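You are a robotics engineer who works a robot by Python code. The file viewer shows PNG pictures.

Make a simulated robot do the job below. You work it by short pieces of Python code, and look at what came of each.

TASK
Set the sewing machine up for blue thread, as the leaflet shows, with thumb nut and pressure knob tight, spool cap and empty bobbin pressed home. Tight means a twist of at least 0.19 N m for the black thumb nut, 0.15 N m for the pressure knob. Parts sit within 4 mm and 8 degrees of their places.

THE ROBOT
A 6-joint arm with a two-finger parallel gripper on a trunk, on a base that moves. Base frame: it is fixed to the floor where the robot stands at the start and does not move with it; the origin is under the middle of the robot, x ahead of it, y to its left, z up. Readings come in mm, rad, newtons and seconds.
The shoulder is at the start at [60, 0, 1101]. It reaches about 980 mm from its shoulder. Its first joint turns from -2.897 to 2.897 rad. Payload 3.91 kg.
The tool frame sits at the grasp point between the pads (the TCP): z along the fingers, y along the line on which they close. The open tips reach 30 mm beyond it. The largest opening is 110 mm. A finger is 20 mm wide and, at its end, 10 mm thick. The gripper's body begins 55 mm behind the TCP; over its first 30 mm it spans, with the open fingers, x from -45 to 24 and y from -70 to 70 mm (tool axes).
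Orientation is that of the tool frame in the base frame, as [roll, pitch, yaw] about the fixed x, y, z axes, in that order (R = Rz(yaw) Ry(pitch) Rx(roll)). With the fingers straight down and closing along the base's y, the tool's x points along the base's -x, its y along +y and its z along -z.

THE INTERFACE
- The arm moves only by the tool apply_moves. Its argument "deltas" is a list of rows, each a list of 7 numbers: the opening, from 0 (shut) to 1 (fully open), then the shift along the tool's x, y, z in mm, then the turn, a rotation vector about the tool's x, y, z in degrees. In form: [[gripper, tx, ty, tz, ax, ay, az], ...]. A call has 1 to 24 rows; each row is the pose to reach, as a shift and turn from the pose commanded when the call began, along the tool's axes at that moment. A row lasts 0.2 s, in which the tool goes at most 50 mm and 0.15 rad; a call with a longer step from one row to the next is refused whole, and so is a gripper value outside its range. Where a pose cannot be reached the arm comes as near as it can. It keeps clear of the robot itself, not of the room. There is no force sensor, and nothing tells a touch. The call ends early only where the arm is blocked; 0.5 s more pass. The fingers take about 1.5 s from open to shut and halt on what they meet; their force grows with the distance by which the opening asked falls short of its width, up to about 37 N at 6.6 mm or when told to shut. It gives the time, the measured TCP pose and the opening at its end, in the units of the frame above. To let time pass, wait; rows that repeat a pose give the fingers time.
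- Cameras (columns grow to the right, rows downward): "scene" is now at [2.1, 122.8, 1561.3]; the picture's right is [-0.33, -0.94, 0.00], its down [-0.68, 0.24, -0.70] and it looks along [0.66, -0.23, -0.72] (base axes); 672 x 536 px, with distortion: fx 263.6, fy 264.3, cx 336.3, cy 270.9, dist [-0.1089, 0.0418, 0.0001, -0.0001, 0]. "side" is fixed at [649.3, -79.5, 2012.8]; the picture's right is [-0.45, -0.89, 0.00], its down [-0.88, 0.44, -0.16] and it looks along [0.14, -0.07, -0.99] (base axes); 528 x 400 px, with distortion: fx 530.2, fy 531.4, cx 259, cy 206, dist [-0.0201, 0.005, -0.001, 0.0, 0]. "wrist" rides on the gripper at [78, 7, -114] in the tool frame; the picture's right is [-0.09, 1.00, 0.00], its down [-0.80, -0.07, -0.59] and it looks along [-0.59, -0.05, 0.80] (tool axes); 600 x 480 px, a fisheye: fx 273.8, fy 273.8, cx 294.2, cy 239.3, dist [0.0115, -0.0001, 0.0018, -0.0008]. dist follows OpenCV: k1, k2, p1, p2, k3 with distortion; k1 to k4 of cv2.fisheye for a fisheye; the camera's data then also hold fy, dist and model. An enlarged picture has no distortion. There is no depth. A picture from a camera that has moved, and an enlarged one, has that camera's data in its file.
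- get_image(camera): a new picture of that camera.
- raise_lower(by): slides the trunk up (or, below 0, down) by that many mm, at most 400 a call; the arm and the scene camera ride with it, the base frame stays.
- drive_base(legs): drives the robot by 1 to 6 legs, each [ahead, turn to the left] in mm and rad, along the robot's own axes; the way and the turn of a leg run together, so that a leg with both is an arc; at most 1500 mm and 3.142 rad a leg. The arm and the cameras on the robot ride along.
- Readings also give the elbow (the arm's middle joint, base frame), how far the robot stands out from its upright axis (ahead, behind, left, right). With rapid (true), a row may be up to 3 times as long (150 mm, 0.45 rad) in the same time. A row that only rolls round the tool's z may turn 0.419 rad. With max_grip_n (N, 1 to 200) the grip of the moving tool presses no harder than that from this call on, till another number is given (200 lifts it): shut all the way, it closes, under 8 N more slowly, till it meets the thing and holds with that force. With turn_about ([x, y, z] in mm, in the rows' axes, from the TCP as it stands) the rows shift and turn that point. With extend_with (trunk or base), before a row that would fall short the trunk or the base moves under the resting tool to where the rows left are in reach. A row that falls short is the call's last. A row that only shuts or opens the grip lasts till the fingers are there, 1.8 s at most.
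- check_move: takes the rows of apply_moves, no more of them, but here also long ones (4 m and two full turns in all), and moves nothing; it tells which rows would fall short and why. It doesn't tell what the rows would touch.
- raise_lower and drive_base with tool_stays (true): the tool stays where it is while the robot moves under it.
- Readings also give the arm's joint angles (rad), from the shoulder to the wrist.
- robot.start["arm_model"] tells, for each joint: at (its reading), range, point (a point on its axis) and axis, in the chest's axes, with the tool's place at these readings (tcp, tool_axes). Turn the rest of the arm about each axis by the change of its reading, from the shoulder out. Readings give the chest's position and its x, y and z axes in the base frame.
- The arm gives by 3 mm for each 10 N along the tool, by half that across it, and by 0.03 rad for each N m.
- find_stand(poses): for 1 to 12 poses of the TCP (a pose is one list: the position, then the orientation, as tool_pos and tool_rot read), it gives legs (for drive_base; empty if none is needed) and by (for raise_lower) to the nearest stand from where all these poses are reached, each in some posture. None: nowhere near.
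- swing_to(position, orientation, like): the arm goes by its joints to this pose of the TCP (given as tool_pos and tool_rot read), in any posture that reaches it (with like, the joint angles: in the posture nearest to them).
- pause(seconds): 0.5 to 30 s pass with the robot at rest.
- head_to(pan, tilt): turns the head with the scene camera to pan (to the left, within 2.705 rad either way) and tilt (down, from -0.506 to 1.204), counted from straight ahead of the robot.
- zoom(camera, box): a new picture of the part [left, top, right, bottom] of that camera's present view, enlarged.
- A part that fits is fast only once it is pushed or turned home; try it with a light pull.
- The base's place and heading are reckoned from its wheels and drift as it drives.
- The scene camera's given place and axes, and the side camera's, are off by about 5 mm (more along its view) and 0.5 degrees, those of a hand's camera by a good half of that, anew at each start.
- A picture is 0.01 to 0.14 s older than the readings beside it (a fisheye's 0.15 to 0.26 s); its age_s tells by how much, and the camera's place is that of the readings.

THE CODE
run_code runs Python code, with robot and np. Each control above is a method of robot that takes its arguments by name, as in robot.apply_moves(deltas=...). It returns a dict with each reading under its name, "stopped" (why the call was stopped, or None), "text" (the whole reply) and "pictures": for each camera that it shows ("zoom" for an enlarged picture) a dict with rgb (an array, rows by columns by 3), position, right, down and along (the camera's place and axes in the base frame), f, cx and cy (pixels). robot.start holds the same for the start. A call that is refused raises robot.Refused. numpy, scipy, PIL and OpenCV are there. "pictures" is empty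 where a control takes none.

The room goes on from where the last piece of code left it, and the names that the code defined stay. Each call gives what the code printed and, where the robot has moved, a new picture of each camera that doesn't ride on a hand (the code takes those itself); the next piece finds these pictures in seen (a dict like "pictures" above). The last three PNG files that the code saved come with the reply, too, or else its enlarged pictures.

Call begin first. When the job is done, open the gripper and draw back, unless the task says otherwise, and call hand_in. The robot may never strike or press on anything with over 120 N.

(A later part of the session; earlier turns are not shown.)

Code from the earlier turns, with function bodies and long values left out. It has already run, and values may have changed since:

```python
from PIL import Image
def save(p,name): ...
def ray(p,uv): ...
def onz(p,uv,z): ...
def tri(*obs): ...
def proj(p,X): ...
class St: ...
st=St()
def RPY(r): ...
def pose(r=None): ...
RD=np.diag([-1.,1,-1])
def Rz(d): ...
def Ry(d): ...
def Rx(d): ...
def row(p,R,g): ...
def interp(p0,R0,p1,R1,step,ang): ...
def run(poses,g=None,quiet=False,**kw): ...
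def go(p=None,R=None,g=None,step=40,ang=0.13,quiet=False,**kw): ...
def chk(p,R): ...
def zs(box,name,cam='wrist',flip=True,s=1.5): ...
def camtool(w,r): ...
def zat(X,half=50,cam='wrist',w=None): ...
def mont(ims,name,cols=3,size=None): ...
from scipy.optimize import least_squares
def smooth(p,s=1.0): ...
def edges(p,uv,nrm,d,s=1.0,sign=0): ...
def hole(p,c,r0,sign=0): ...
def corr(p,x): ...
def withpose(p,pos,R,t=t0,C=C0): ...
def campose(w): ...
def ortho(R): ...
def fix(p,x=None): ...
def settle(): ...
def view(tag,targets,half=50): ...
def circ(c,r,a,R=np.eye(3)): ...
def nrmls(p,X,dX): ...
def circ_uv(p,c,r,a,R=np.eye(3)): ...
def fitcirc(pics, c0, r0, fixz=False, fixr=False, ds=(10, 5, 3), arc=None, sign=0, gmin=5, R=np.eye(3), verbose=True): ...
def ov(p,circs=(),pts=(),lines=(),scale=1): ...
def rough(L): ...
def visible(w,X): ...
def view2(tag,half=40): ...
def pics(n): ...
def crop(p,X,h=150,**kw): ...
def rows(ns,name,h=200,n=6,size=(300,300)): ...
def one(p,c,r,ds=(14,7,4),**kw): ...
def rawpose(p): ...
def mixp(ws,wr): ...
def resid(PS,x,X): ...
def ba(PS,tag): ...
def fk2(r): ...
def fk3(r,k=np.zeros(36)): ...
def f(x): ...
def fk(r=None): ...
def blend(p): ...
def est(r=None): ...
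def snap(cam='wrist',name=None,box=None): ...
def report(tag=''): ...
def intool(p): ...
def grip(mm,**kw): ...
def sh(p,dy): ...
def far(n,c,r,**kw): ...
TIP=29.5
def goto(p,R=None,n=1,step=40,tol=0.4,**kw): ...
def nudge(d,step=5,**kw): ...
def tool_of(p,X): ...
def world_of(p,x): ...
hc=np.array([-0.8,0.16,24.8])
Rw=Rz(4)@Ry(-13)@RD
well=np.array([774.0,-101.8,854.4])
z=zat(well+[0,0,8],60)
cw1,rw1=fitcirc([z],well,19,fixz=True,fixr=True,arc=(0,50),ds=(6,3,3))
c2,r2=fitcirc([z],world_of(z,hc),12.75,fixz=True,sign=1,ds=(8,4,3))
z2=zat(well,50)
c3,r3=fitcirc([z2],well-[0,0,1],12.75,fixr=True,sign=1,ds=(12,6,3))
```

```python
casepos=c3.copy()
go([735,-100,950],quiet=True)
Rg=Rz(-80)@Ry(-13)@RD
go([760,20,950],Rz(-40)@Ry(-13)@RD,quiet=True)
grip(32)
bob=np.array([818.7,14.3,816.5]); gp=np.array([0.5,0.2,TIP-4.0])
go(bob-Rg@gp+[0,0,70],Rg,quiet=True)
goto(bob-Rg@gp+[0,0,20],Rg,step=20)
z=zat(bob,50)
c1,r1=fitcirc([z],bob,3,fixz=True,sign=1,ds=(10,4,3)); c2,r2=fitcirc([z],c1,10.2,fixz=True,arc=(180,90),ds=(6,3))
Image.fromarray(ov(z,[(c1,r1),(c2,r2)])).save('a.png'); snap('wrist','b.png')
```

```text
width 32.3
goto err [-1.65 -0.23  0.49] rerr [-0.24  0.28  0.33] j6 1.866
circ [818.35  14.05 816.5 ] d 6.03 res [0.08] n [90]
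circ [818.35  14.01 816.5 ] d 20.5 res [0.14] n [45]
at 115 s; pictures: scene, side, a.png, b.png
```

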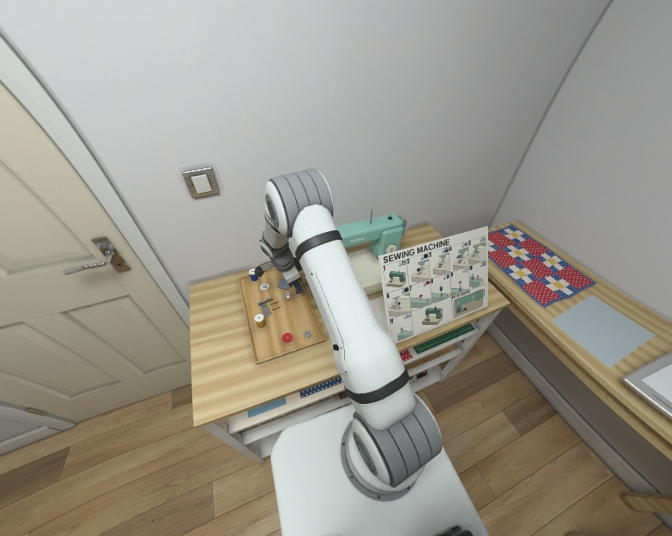

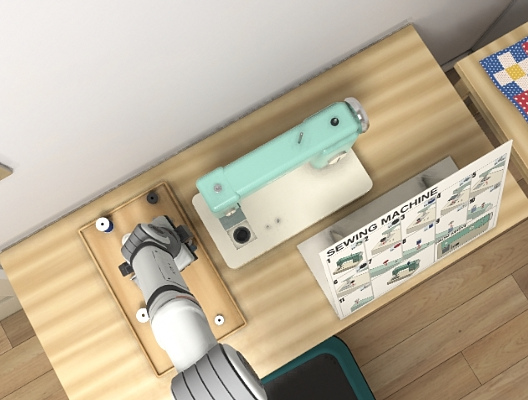

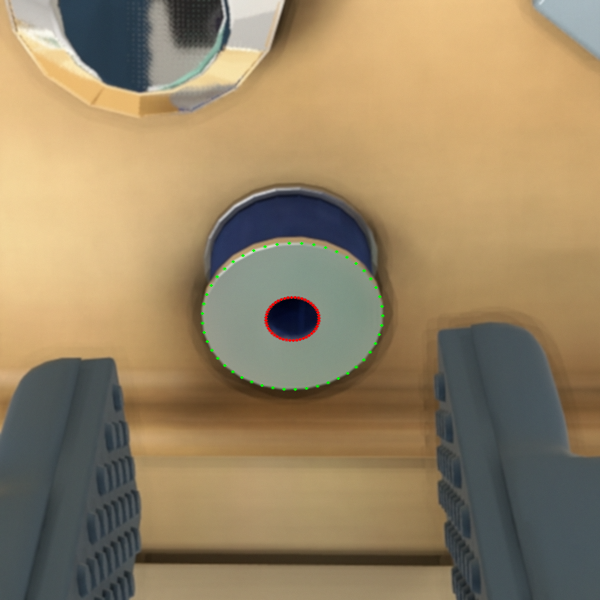

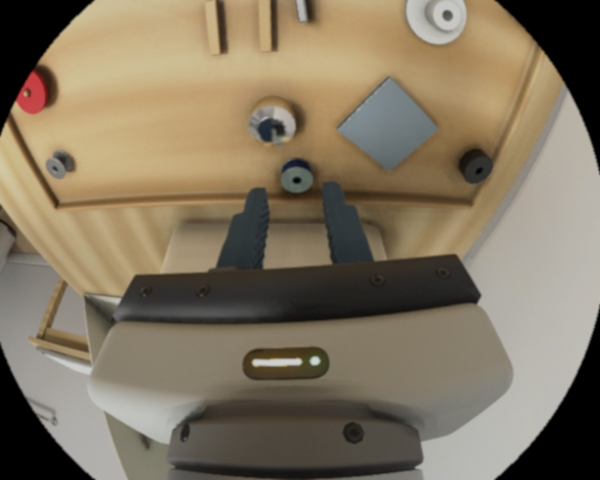

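```python
nudge(c1-world_of(z,gp),step=7)
z0=zat(bob,50); c1,r1=fitcirc([z0],bob,3,fixz=True,sign=1,ds=(10,4,3)); c2,r2=fitcirc([z0],c1,10.25,fixr=True,arc=(180,90),ds=(6,3)); print(tool_of(z0,c1),tool_of(z0,c2))
assert np.linalg.norm(tool_of(z0,c1)-gp)<2
grip(0,max_grip_n=12)
z1=zat(bob,50); c1,r1=fitcirc([z1],bob,3,fixz=True,sign=1,ds=(10,4,3)); h1=tool_of(z1,c1); print(h1)
nudge([0,0,40],step=15)
z2=zat(bob+[0,0,40],50); c2,r2=fitcirc([z2],world_of(z2,h1),3,fixz=True,sign=1,ds=(8,4,3)); h2=tool_of(z2,c2); print(h2, st.r['width'])
mont([z0['rgb'],ov(z1,[(c1,r1)]),ov(z2,[(c2,r2),(c2,10.25),(c2-[0,0,11],10.25)])],'a.png')
```

```text
circ [818.24  13.68 816.5 ] d 6.04 res [0.05] n [90]
circ [818.25  13.48 816.32] d 20.5 res [0.14] n [45]
[ 0.72  0.25 24.8 ] [ 0.57  0.24 25.02]
width 20.0
circ [818.77  14.04 816.5 ] d 6.07 res [0.06] n [90]
[ 0.52  0.16 25.79]
circ [818.31  14.06 857.37] d 6.08 res [0.04] n [90]
[ 0.51  0.16 25.79] 20.0
at 120 s; pictures: scene, side, a.png
```

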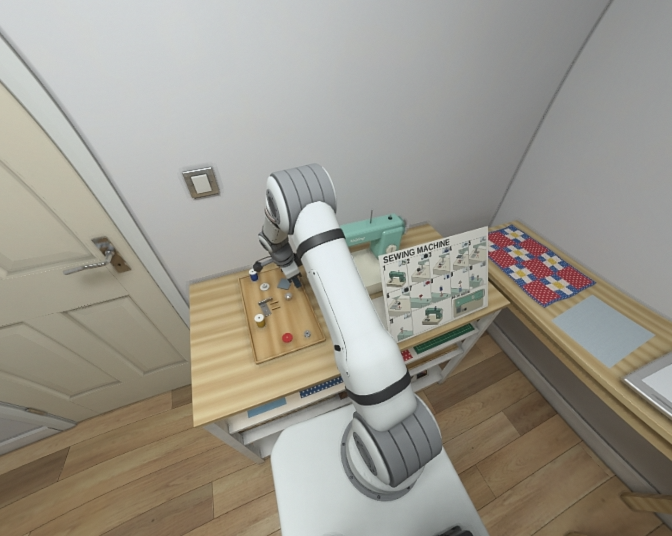

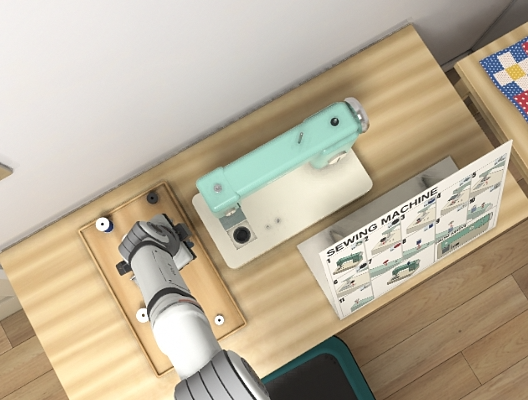

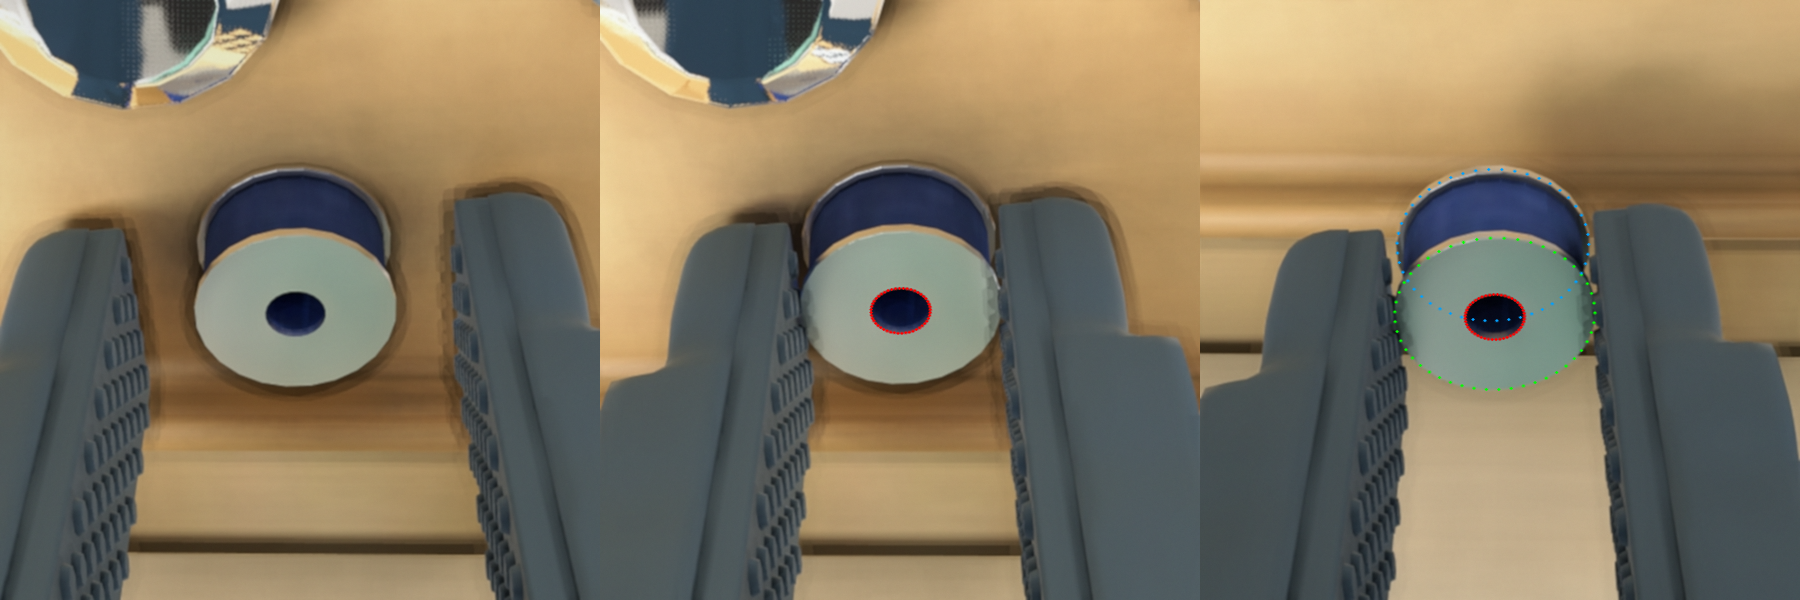

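```python
hb=np.array([0.7,0.16,25.4])
go([800,30,950],quiet=True)
go([735,0,950],Rz(-30)@Ry(-13)@RD,quiet=True)
go([735,-100,945],Rw,quiet=True)
goto(casepos+[0,0,11+30]-Rw@hb,Rw,step=15,n=0)
def look_bob():
    z=zat(casepos+[0,0,10],50)
    c1,r1=fitcirc([z],casepos,12.75,fixz=True,fixr=True,sign=1,arc=(0,80),ds=(10,4,3))
    c2,r2=fitcirc([z],world_of(z,hb),3,fixz=True,sign=1,ds=(8,4,3)); print(tool_of(z,c2),'off',c1-c2)
    return ov(z,[(c1,r1),(c2,r2),(c2-[0,0,11.5],10.25)]),c1-c2
i1,d=look_bob()
nudge([d[0],d[1],d[2]+11+7],step=8)
i2,d=look_bob()
mont([i1,i2],'a.png',2)
```

```text
goto err [-0.56  0.33 -0.24] rerr [-0.24  0.03 -0.1 ] j6 -0.311
circ [ 774.77 -102.03  852.35] d 25.5 res [0.27] n [40]
circ [ 772.95 -101.56  892.83] d 5.37 res [0.62] n [90]
[ 1.25  0.21 25.27] off [  1.82  -0.46 -40.47]
circ [ 775.41 -101.92  852.35] d 25.5 res [0.76] n [25]
circ [ 774.69 -102.15  870.49] d 5.4 res [0.63] n [90]
[ 1.2   0.23 25.28] off [  0.72   0.23 -18.14]
at 127 s; pictures: scene, side, a.png
```

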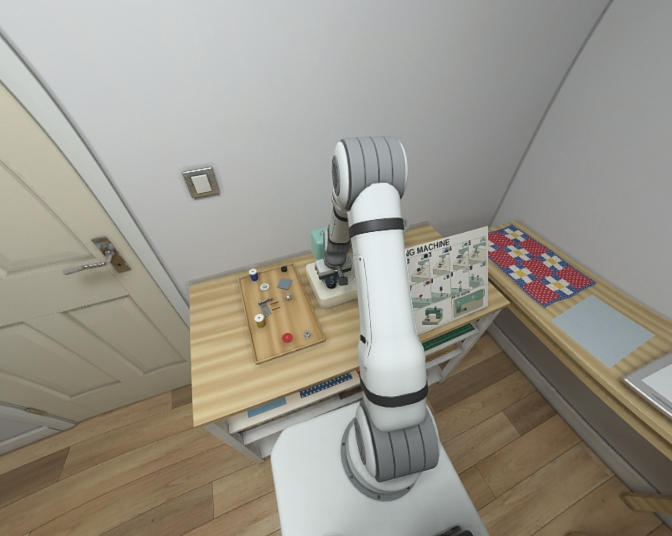

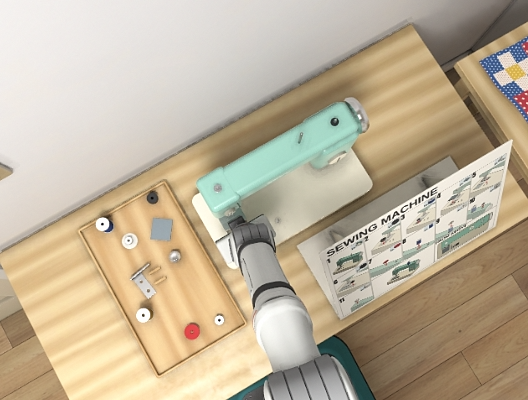

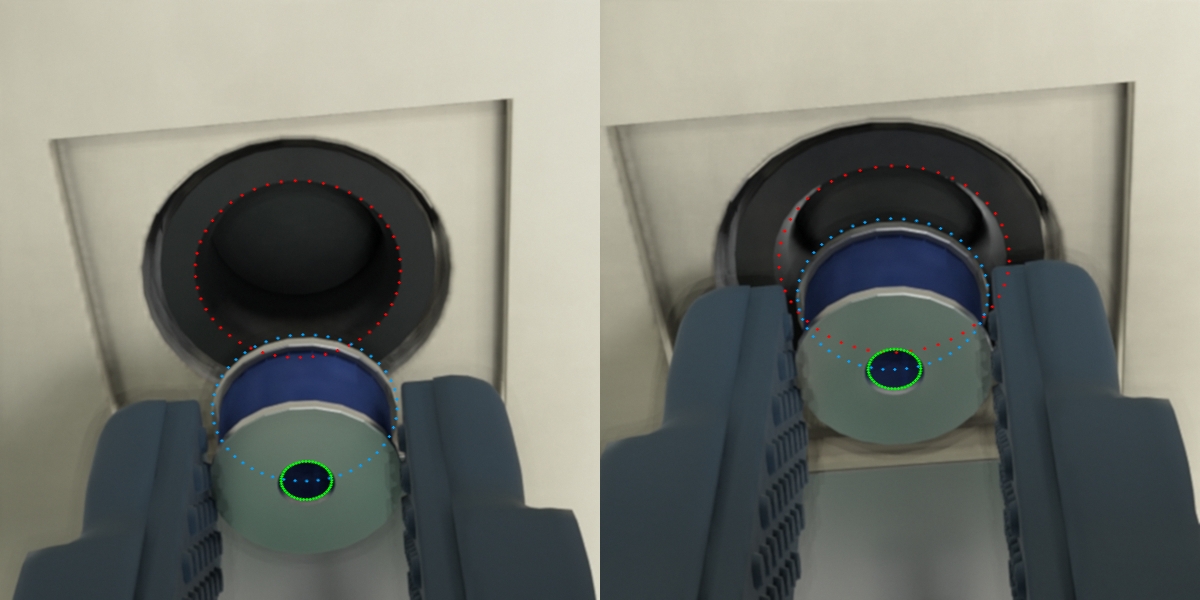

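```python
nudge([0.2,0.1,-9.3],step=2.5); report()
z=zat(casepos+[0,0,5],50)
grip(25)
nudge([-5,0,30],step=10)
grip(45)
z2=zat(casepos,50)
mont([z['rgb'],z2['rgb']],'a.png',2)
c3,r3=fitcirc([z2],casepos,10.25,fixr=True,ds=(12,6,3),sign=-1)
c4,r4=fitcirc([z2],well,19,fixr=True,ds=(8,4,3),sign=1)
```

```text
t 128.9 est [ 770.68 -103.22  885.88] err [ 0.33 -0.97 -1.69] rerr [-0.23  0.04 -0.14] w 20.0 j6 -0.339
width 24.7
width 44.9
circ [ 772.37 -102.11  856.55] d 20.5 res [0.63] n [90]
circ [ 774.52 -101.81  853.46] d 38.0 res [0.25] n [90]
at 133 s; pictures: scene, side, a.png
```

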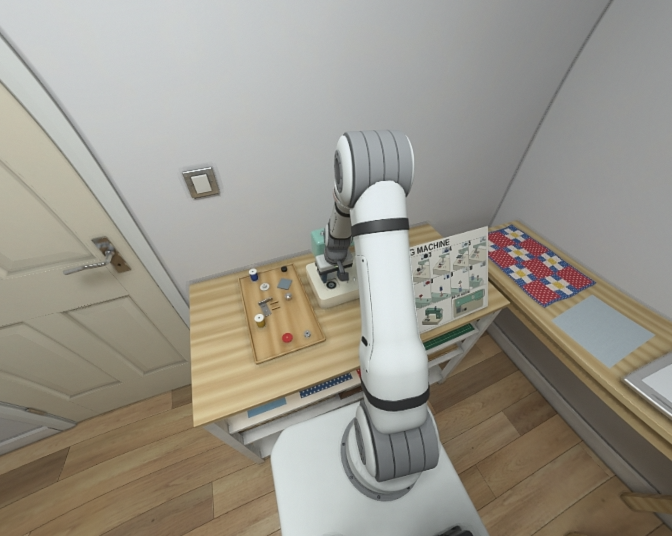

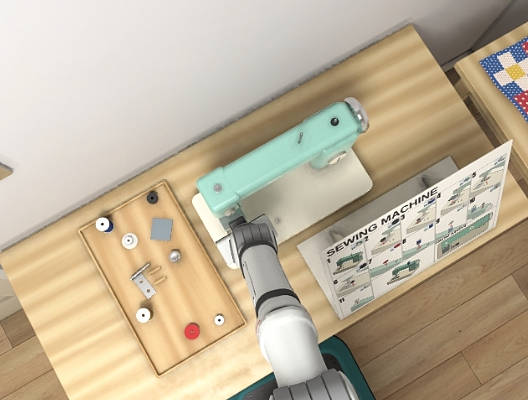

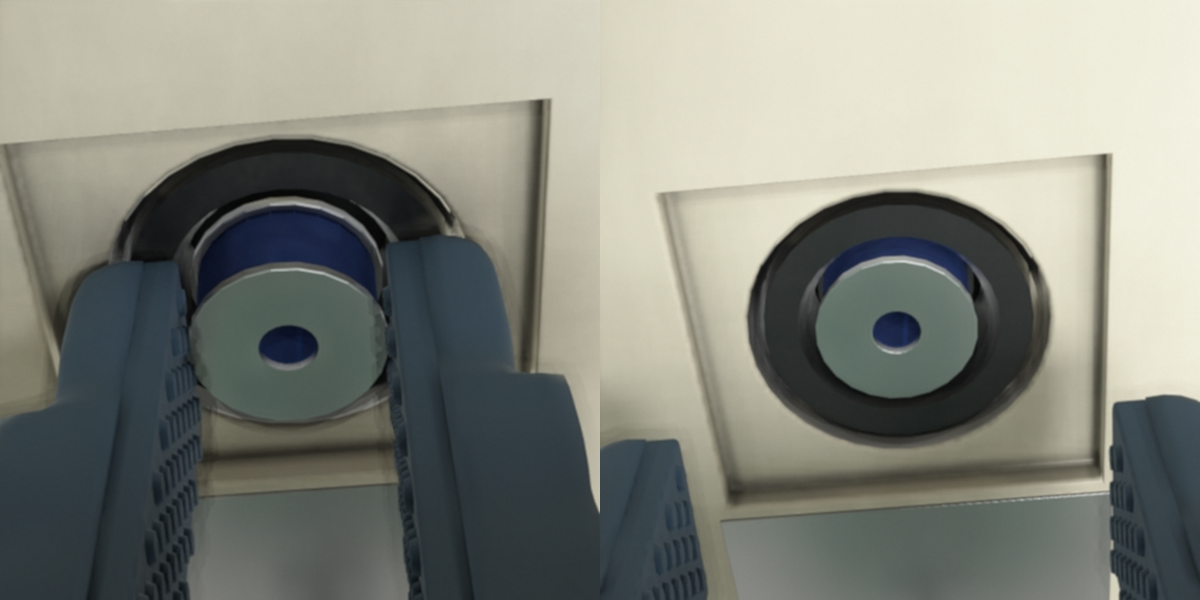

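```python
BV=[z2]
go([745,-100,960],quiet=True)
go([760,-100,1080],RD,quiet=True); go([830,-100,1090],RD,quiet=True); settle(); BV.append(zat(casepos,40))
go([745,-100,1080],quiet=True)
go([755,-50,940],Rz(-60)@Ry(-25)@RD,quiet=True); settle(); BV.append(zat(casepos,55))
cb_,_=fitcirc(BV,[774,-102,853.5],10.25,fixr=True,ds=(12,6,3),sign=-1,arc=(180,110))
c4,r4=fitcirc(BV,well,19,fixr=True,ds=(8,4,3),sign=1)
mont([ov(p,[(cb_,10.25),(c4,19)]) for p in BV],'a.png')
def rectpts(x,t):
    # x: cx,cy,z,yaw,a,b
    R=Rz(x[3]); u=R[:,0]; v=R[:,1]; c=np.array(x[:3])
    X=[];D=[]
    for s,(e1,l1,e2,l2) in [(1,(u,x[4],v,x[5])),(-1,(u,x[4],v,x[5])),(1,(v,x[5],u,x[4])),(-1,(v,x[5],u,x[4]))]:
        X.append(c+s*e1*l1/2+t[:,None]*e2*l2/2); D.append(np.tile(e2,(len(t),1)))
    return np.vstack(X),np.vstack(D)
def rectc(x):
    R=Rz(x[3]); return np.array([np.array(x[:3])+R@[a*x[4]/2,b*x[5]/2,0] for a,b in [(1,1),(1,-1),(-1,-1),(-1,1),(1,1)]])
def fitrect(P,x0,free,ds=(10,5,3),gmin=4,sign=0,mask=None):
    x=np.array(x0,float); t=np.linspace(-.9,.9,24)
    for d in ds:
        data=[]
        for p in P:
            X,D=rectpts(x,t); uv,n=nrmls(p,X,D); n*=np.sign(((uv-proj(p,x[:3]))*n).sum(1))[:,None]
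            E,g,o=edges(p,uv,n,d,sign=sign); m=(g>gmin)&(E>3).all(1)&(E<596).all(1)
            if mask is not None: m&=mask(p,X,x)
            data.append((p,m,E,n))
        def f(y,split=False):
            z=x.copy(); z[free]=y; X,_=rectpts(z,t); L=[((proj(p,X)-E)*n).sum(1)[m] for p,m,E,n in data]
            return L if split else np.concatenate(L)
        s=least_squares(f,x[free],loss='cauchy',f_scale=max(.7,d/5)); x[free]=s.x
    print('rect',x,np.array([np.median(abs(r)) for r in f(s.x,True)])); return x
CV=pics('cover'); print(len(CV))
p=CV[-3]; 
mont([q['rgb'] for q in CV[-4:]],'b.png',2)
```

```text
circ [ 774.75 -102.09  853.58] d 20.5 res [0.2  2.37 0.12] n [55, 55, 55]
circ [ 773.83 -101.98  854.63] d 38.0 res [1.31 2.16 0.65] n [90, 90, 90]
7
at 140 s; pictures: scene, side, a.png, b.png
```

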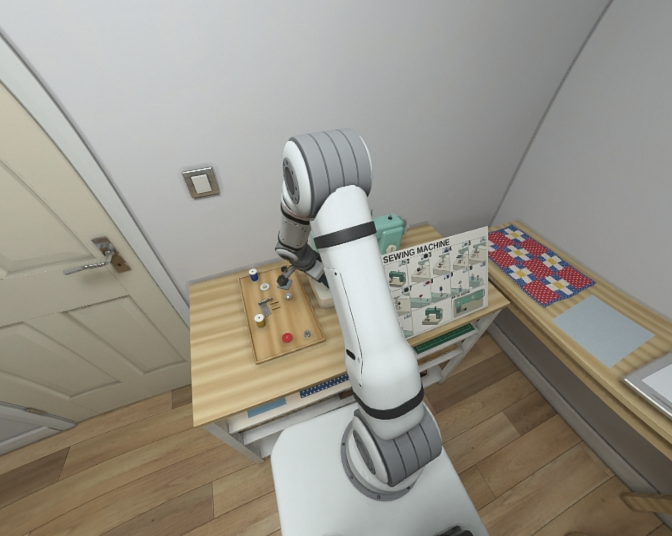

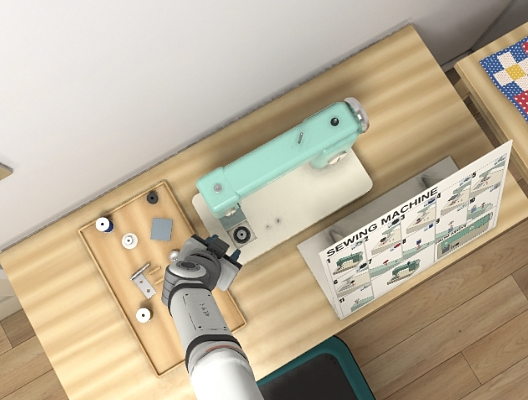

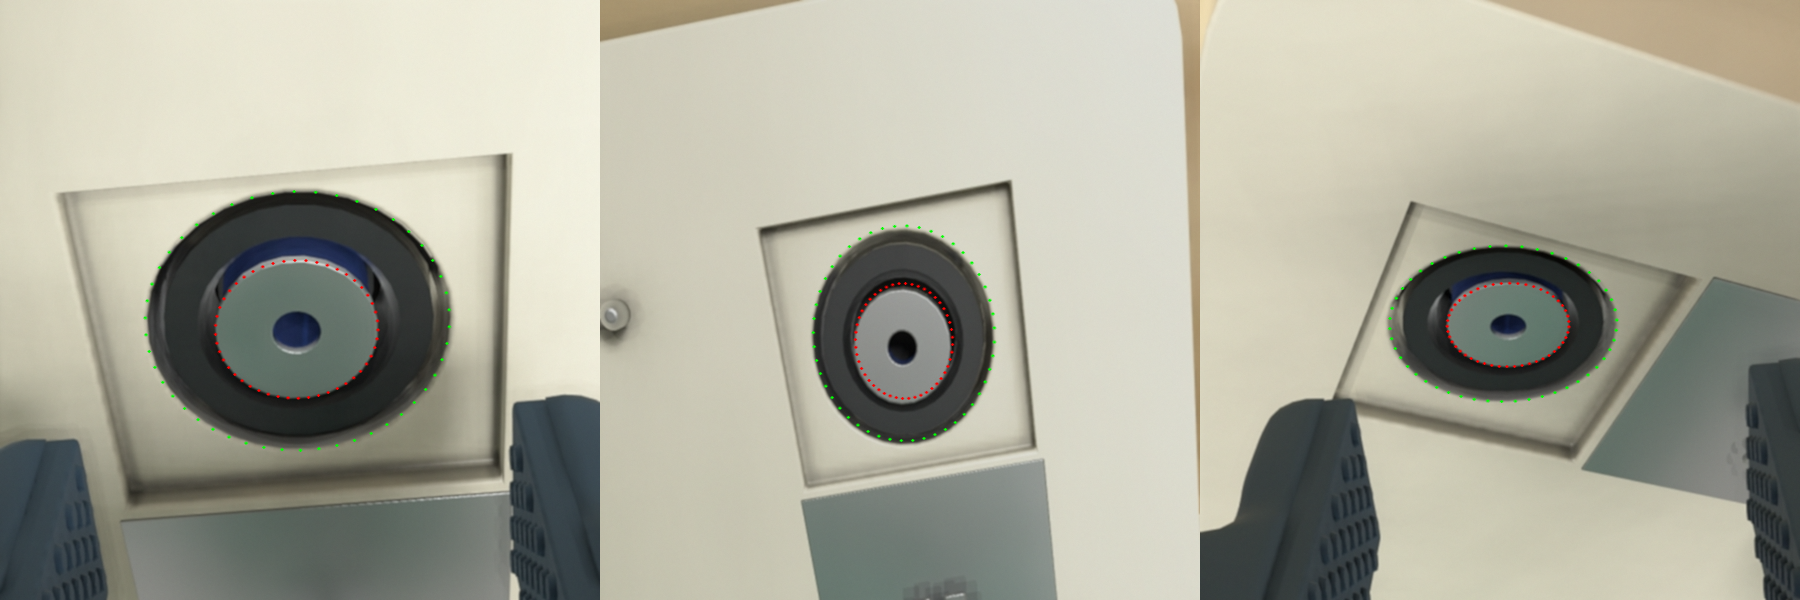

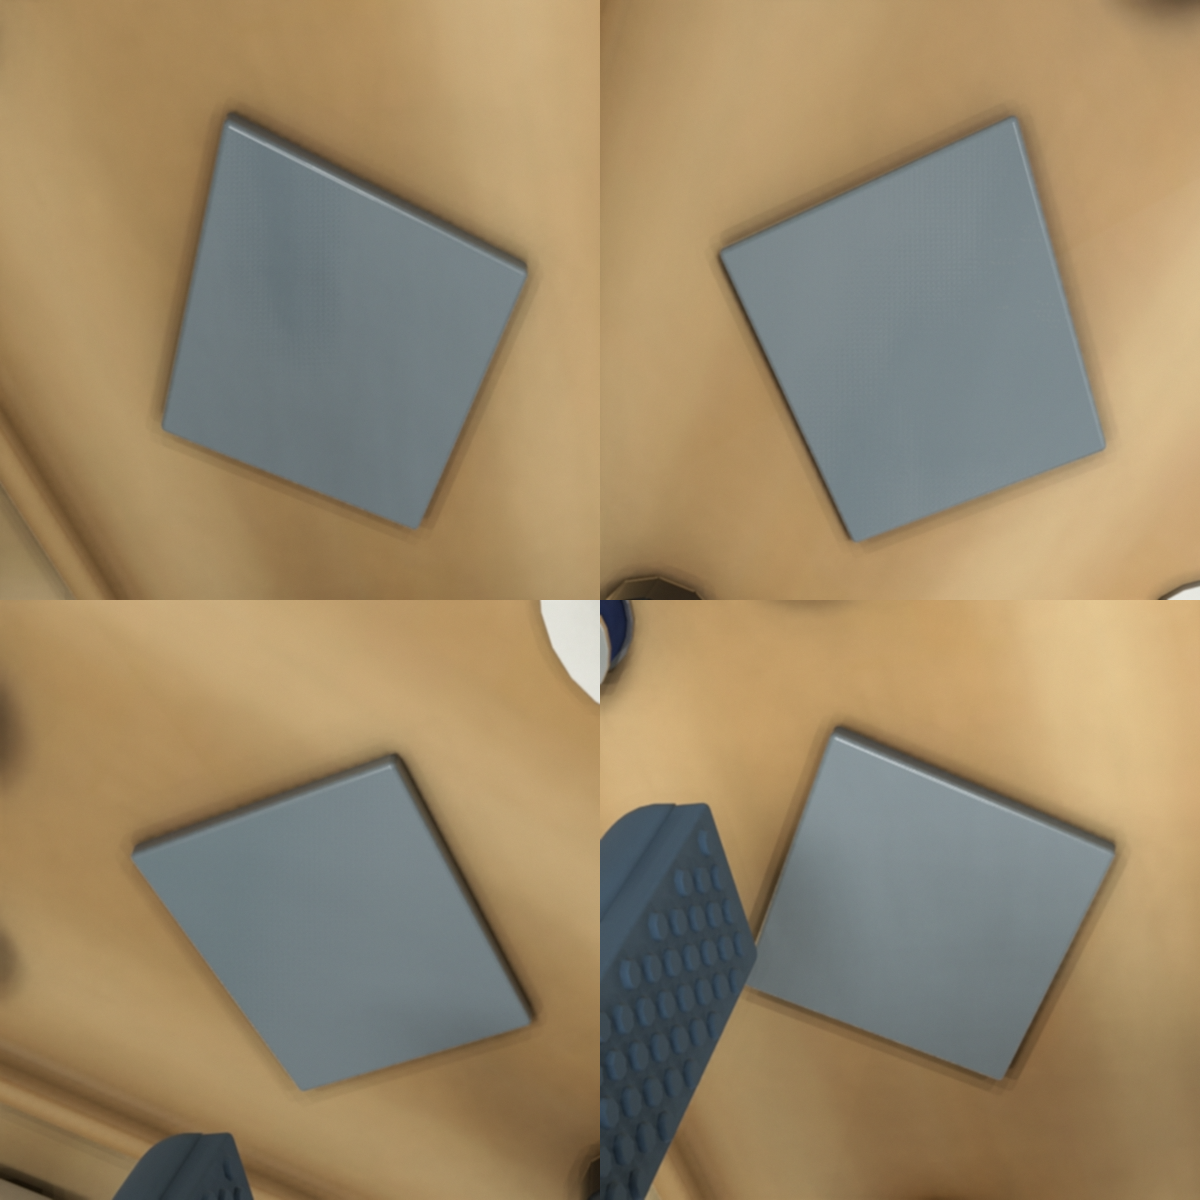

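```python
C4=[]
for L in [[(229,121),(120,254),(395,159),(234,134)],[(528,271),(416,118),(533,424),(517,253)],[(418,530),(506,447),(303,492),(402,481)],[(162,428),(255,543),(132,256)]]:
    X,e=tri(*zip(CV[-4:],L)); print(X,e); C4.append(X)
C4=np.array(C4); E=np.roll(C4,-1,0)-C4; print(np.linalg.norm(E,axis=1),np.degrees(np.arctan2(E[:,1],E[:,0])))
rec=[]
for L in [[(56,193),(157,228),(211,201),(101,213)],[(513,153),(412,180),(134,397),(477,155)]]:
    pass
for L in [[(56,193),(157,228),None],[(513,153),(412,180),(211,201)],[(504,481),(437,448),(497,277)],[(130,506),(205,488),(377,459)]]:
    X,e=tri(*[(p,uv) for p,uv in zip(BV,L) if uv]); print(X,e); rec.append(X)
rec=np.array(rec); E=np.roll(rec,-1,0)-rec; print(rec.mean(0),np.linalg.norm(E,axis=1),np.degrees(np.arctan2(E[:,1],E[:,0])))
```

```text
[898.44   9.42 669.85] [11.29 20.9  10.77  5.62]
[860.82  77.32 828.98] [12.93 36.   35.53 14.7 ]
[859.86  76.04 870.47] [2.98 8.   6.24 2.01]
[858.35  58.4  855.97] [15.91 26.26 28.  ]
[177.06  41.52  22.89 196.6 ] [ 118.99 -126.82  -94.92  -50.69]
[ 752.77 -129.15  857.2 ] [0.2 0.2]
[749.   -77.94 858.6 ] [0.42 0.55 0.36]
[795.77 -75.01 858.6 ] [0.37 0.5  0.53]
[ 799.48 -125.92  857.78] [0.48 0.39 0.14]
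[ 774.26 -102.01  858.05] [51.37 46.86 51.06 46.82] [  94.21    3.59  -85.83 -176.04]
at 140 s; pictures: none, as the robot has not moved
```

```python
LL=[[(229,121),(528,271),(418,530),(162,428)],[(120,254),(416,118),(506,447),(255,543)],[(395,159),(533,424),(303,492),(132,256)],[(234,134),(517,253),(402,481)]]
for p,L in zip(CV[-4:],LL): print(np.array([onz(p,uv,809)[:2] for uv in L]).ravel())
```

```text
[839.9   49.54 863.11  87.69 905.45  62.1  881.52  23.47]
[881.67  23.73 839.78  49.47 863.11  87.47 905.    62.06]
[864.09  87.92 906.41  61.57 882.67  22.93 840.68  48.93]
[839.47  49.12 862.99  87.68 905.13  61.7 ]
at 140 s; pictures: none, as the robot has not moved
```

```python
def boxpts(p,x,t,Rb=None):
    X,D=rectpts(x,t); R=Rz(x[3]); N=np.repeat(np.array([R[:,0],-R[:,0],R[:,1],-R[:,1]]),len(t),0)
    face=((p['position']-X)*N).sum(1)>0
    X=X.copy(); X[face,2]-=x[6]; return X,D
def fitbox(P,x0,free,ds=(10,5,3),gmin=4,mask=None,chroma=True):
    x=np.array(x0,float); t=np.linspace(-.85,.85,24)
    for d in ds:
        data=[]
        for p in P:
            X,D=boxpts(p,x,t); uv,n=nrmls(p,X,D); n*=np.sign(((uv-proj(p,x[:3]))*n).sum(1))[:,None]
            E,g,o=edges(p,uv,n,d); m=(g>gmin)&(E>3).all(1)&(E<596).all(1)
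            if mask is not None: m&=mask(p,X,x)
            data.append((p,m,E,n))
        def f(y,split=False):
            z=x.copy(); z[free]=y; L=[((proj(p,boxpts(p,z,t)[0])-E)*n).sum(1)[m] for p,m,E,n in data]
            return L if split else np.concatenate(L)
        s=least_squares(f,x[free],loss='cauchy',f_scale=max(.7,d/5)); x[free]=s.x
    print('box',x,np.array([np.median(abs(r)) for r in f(s.x,True)])); return x
cov=fitbox(CV,[872.7,55.6,808.7,58.5,45,49,3],[0,1,2,3,4,5,6])
Rg=Rz(cov[3]-180)@Ry(-8)@RD
gpc=np.array([-7,0.2,0]); 
def lowcorner(R): return min((R@np.array([sx*9.5,sy*25,TIP]))[2] for sx in(-1,1) for sy in (-1,1))
u=Rz(cov[3]-180)[:,0]
tipc=np.array([cov[0],cov[1],805.5+0.6+9.5*np.sin(np.radians(8))])-7*u
pg=tipc-Rg@[0,0.2,TIP]
go([780,30,1000],Rz(-70)@Ry(-13)@RD,quiet=True)
grip(60)
go([860,70,960],Rg,quiet=True)
goto(pg+[0,0,25],Rg,step=20,n=0)
z=zat(cov[:3],60)
c1=fitbox([z],cov,[0,1,3]); c2=fitbox([z],c1,[0,1,2,3])
Image.fromarray(ov(z,pts=rectc(c1))).save('a.png'); snap('wrist','b.png')
```

```text
box [872.54  55.34 808.77  58.49  45.45  49.31   0.06] [0.55 2.05 2.14 0.71 1.08 1.78 0.89]
width 60.1
goto err [-0.96 -0.01  0.34] rerr [-0.25 -0.08  0.09] j6 2.396
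box [872.7   54.97 808.77  58.42  45.45  49.31   0.06] [0.48]
box [872.93  55.43 809.51  58.32  45.45  49.31   0.06] [0.2]
at 146 s; pictures: scene, side, a.png, b.png
```

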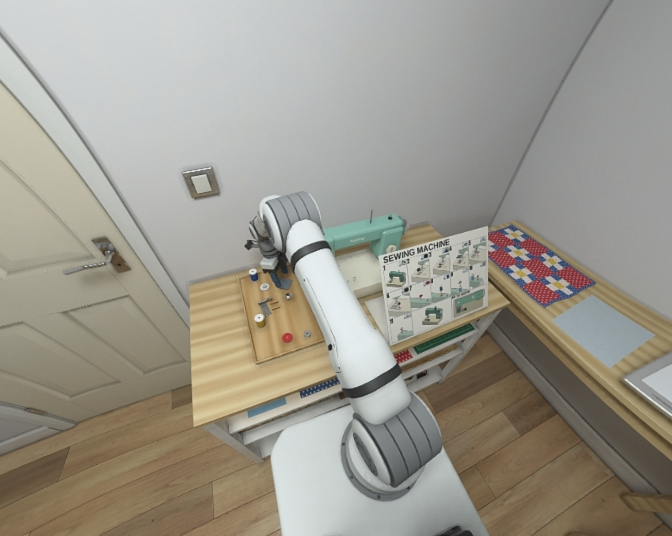

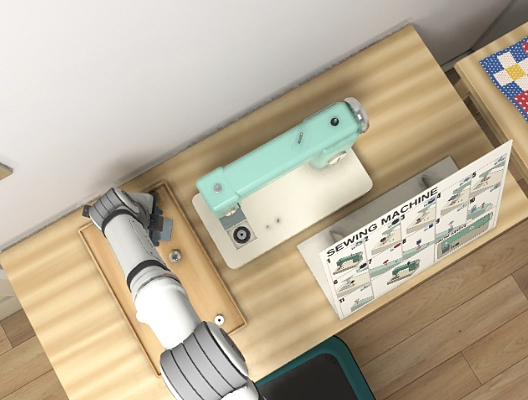

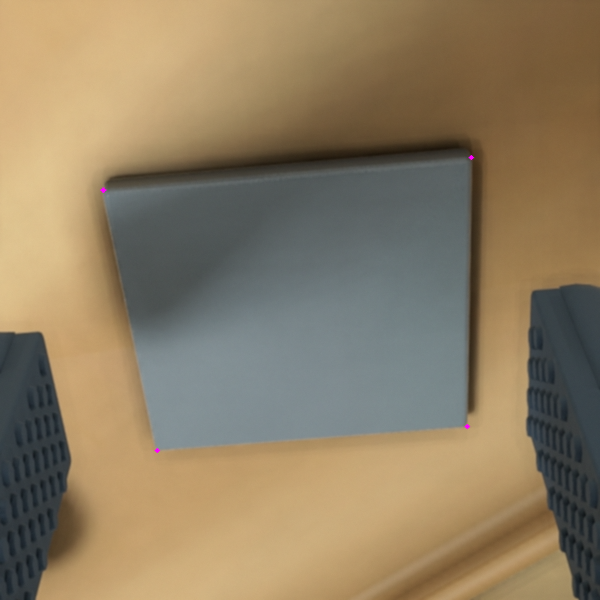

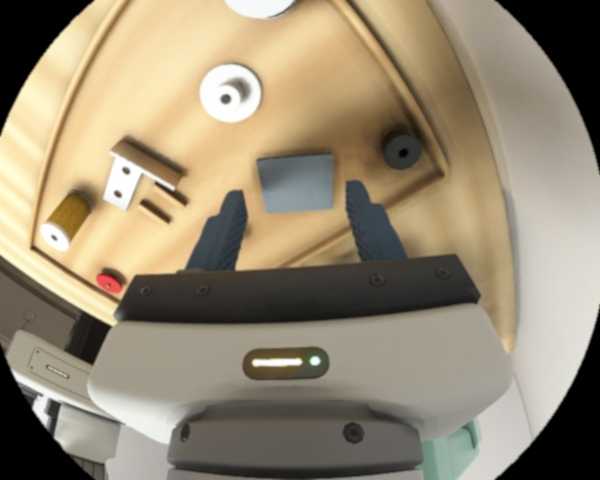

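```python
cov[6]=0
def look_cov(zc=None):
    z=zat(cov[:3],65)
    c2=fitbox([z],cov,[0,1,2,3],ds=(12,6,3))
    tip=world_of(z,[0,0.2,TIP]); low=world_of(z,[9.5,0.2,TIP])
    d=Rz(c2[3]-180).T@(tip-c2[:3])
    print('tip rel cover',d,'low corner below top',c2[2]-low[2],'cmd z',st.p[2],'est',z['fk'][0][2]); return z,c2,d
tip=world_of(z,[0,0.2,TIP]); d=tipc-tip+(c1[:3]-cov[:3])
nudge(d+[0,0,3],step=6); z,c2,d=look_cov()
for i in range(2):
    nudge([0,0,-1.2]); z,c2,d=look_cov()
Image.fromarray(ov(z,pts=rectc(c2),scale=1.5)).save('a.png')
```

```text
box [872.46  55.31 808.64  58.37  45.45  49.31   0.  ] [0.17]
tip rel cover [-6.7   1.56  1.12] low corner below top 0.23506621474928124 cmd z 840.775885754235 est 838.9565485634619
box [873.46  55.21 809.47  58.3   45.45  49.31   0.  ] [0.2]
tip rel cover [-6.79  1.69 -0.22] low corner below top 1.5698063200522938 cmd z 839.575885754235 est 838.450808496615
box [873.43  55.05 810.11  58.31  45.45  49.31   0.  ] [0.19]
tip rel cover [-6.73  1.4  -0.87] low corner below top 2.2172353402866065 cmd z 838.3758857542349 est 838.4389215077719
at 150 s; pictures: scene, side, a.png
```

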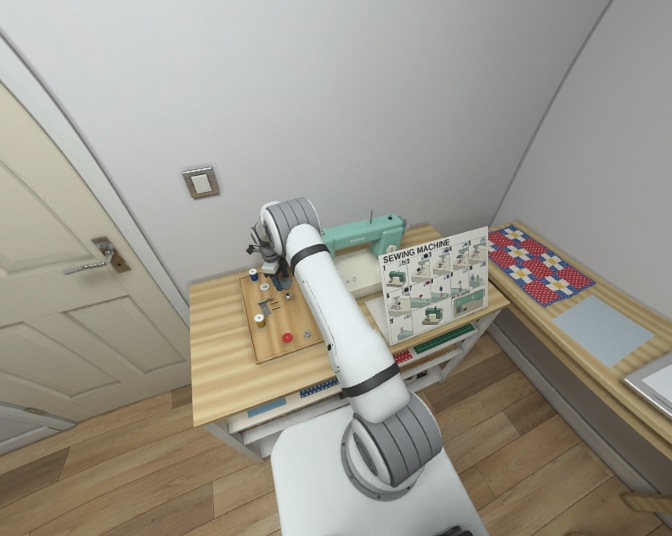

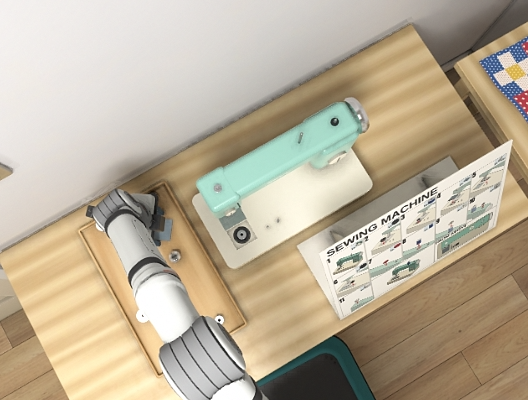

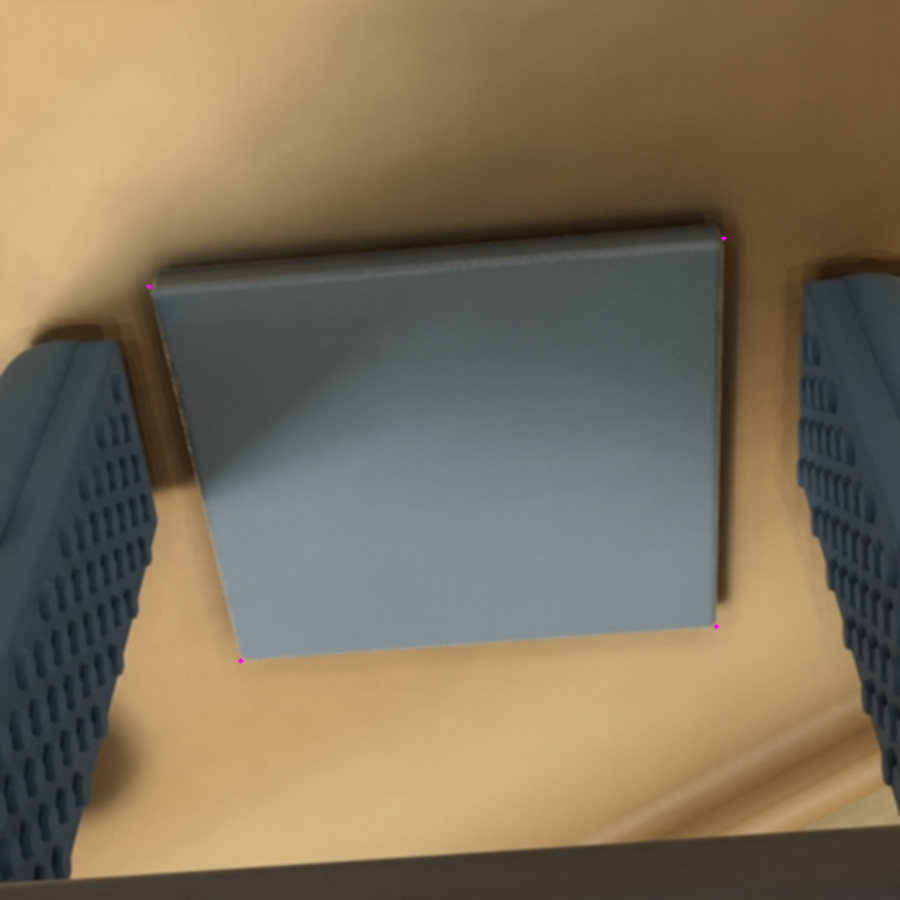

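```python
nudge([0,0,-1.0]); z,c2,d=look_cov()
nudge([0,0,1.0]); z,c2,d=look_cov()
```

```text
box [873.18  55.2  809.46  58.32  45.45  49.31   0.  ] [0.18]
tip rel cover [-6.93  1.58 -2.07] low corner below top 3.4126133911432817 cmd z 837.3758857542349 est 836.5959079937502
box [873.73  55.65 809.65  58.4   45.45  49.31   0.  ] [0.18]
tip rel cover [-7.45  1.25 -1.16] low corner below top 2.500808091421618 cmd z 838.3758857542349 est 837.694014403146
at 152 s; pictures: scene, side, 359_zoom.png, 363_zoom.png
```

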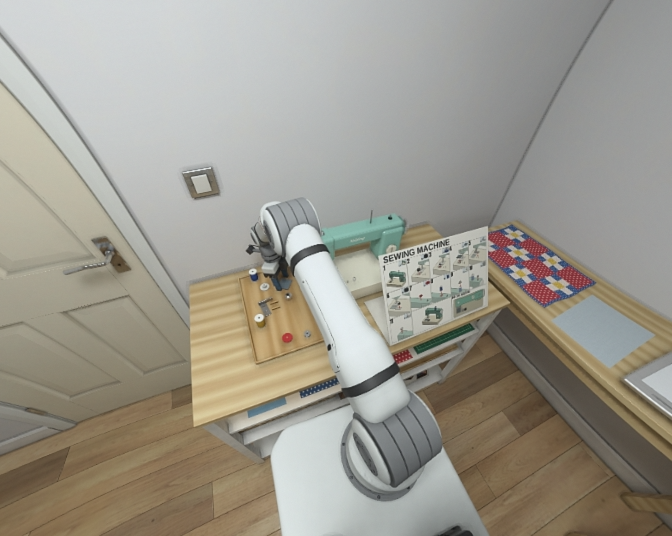

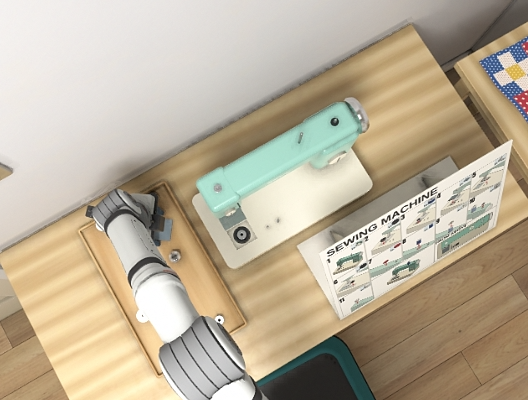

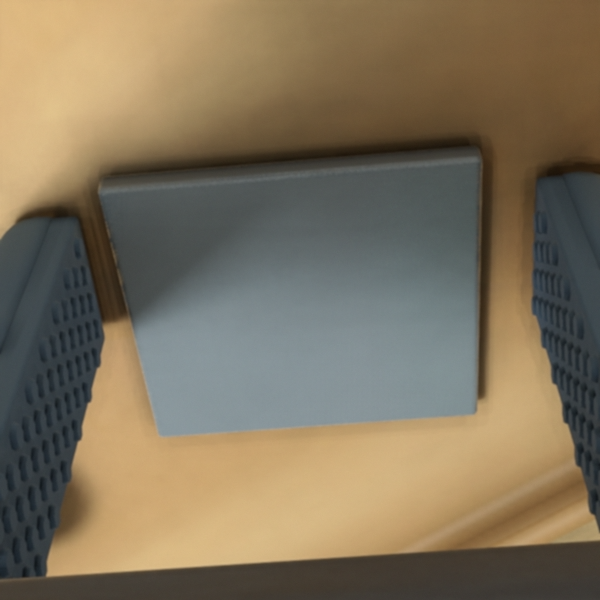

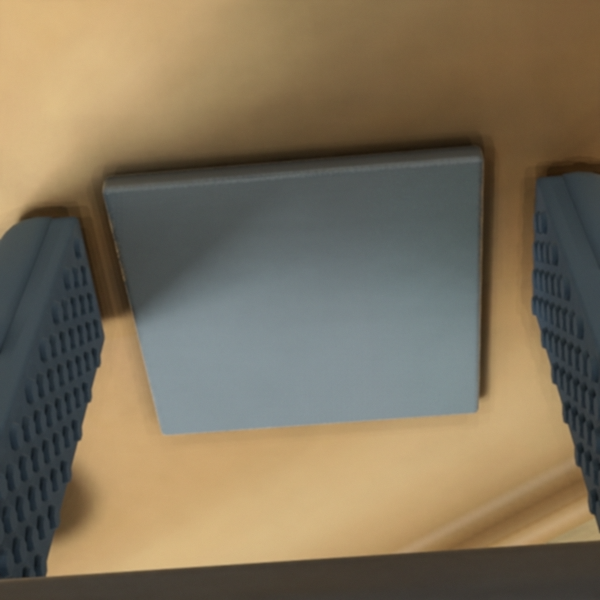

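```python
v=Rz(cov[3]-180)[:,1]
nudge(-1.3*v+[0,0,-1.0]); z,c2,d=look_cov()
for i in range(2):
    nudge([0,0,-1.0]); z,c2,d=look_cov()
save(z,'a.png')
```

```text
box [873.62  55.66 809.89  58.34  45.45  49.31   0.  ] [0.18]
tip rel cover [-7.03 -0.6  -2.13] low corner below top 3.4751576213877797 cmd z 837.3758857542349 est 836.9659035754632
box [873.49  55.65 809.92  58.36  45.45  49.31   0.  ] [0.22]
tip rel cover [-7.02 -0.58 -2.16] low corner below top 3.5116491689326494 cmd z 836.3758857542349 est 836.958090582604
box [872.99  55.74 809.17  58.33  45.45  49.31   0.  ] [0.19]
tip rel cover [-7.28  0.17 -2.34] low corner below top 3.6904391397343943 cmd z 835.3758857542349 est 836.0325412773178
at 154 s; pictures: scene, side, a.png
```

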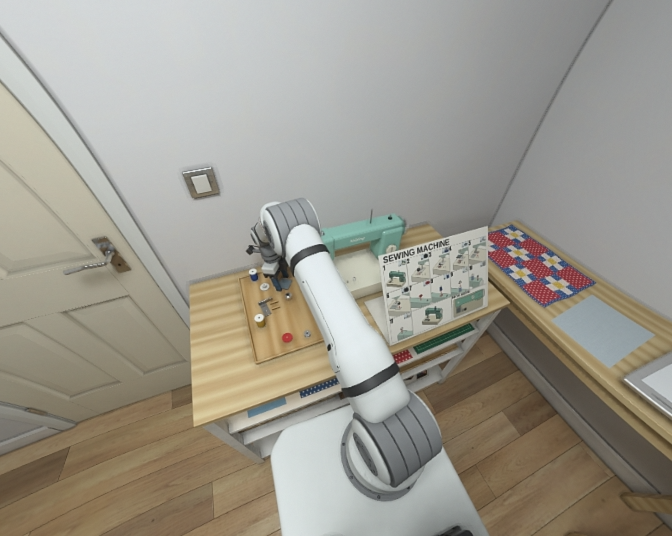

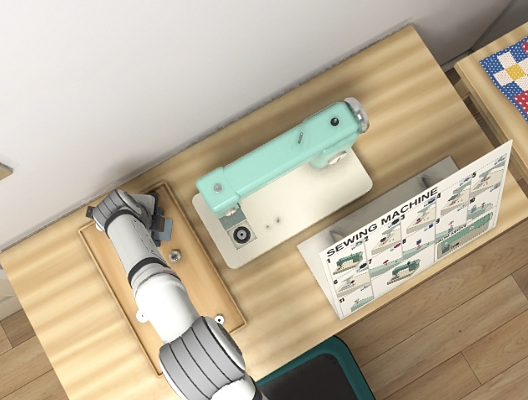

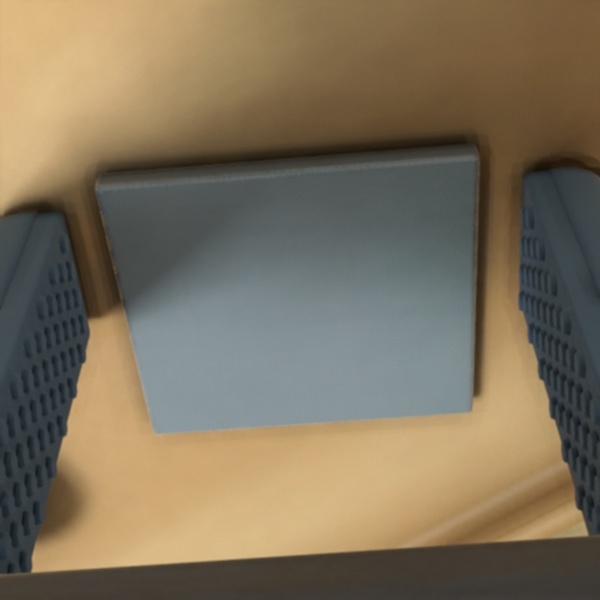

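```python
nudge([0,0,838.2-st.p[2]]); z,c2,d=look_cov()
low=-d[2]+1.35
if low>3.2: nudge([0,0,low-2.7]); z,c2,d=look_cov()
if low<2.2: nudge([0,0,low-2.7]); z,c2,d=look_cov()
grip(0,max_grip_n=15)
z1,c2,d=look_cov()
hcov=tool_of(z1,c2[:3])
nudge([0,0,30],step=8)
z2=snap('wrist',None,[230,135,360,265]); 
x0=cov.copy(); x0[:3]=world_of(z2,hcov); c3=fitbox([z2],x0,[0,1,2,3],ds=(8,4,3)); print(hcov,tool_of(z2,c3[:3]),st.r['width'])
mont([ov(z1,pts=rectc(c2)),ov(z2,pts=rectc(c3))],'a.png',2)
```

```text
box [872.89  55.86 809.67  58.39  45.45  49.31   0.  ] [0.2]
tip rel cover [-6.47  0.59 -1.55] low corner below top 2.8975036674510193 cmd z 838.2 est 837.3258406594979
width 48.8
box [873.23  55.75 809.41  58.4   45.45  49.31   0.  ] [0.25]
tip rel cover [-6.58 -0.12 -1.12] low corner below top 2.4740002823010627 cmd z 838.2 est 837.4855523149802
box [870.96  55.36 837.9   58.75  45.45  49.31   0.  ] [0.67]
[-6.68  0.31 29.34] [-8.01  0.22 30.35] 48.8
at 159 s; pictures: scene, side, a.png
```

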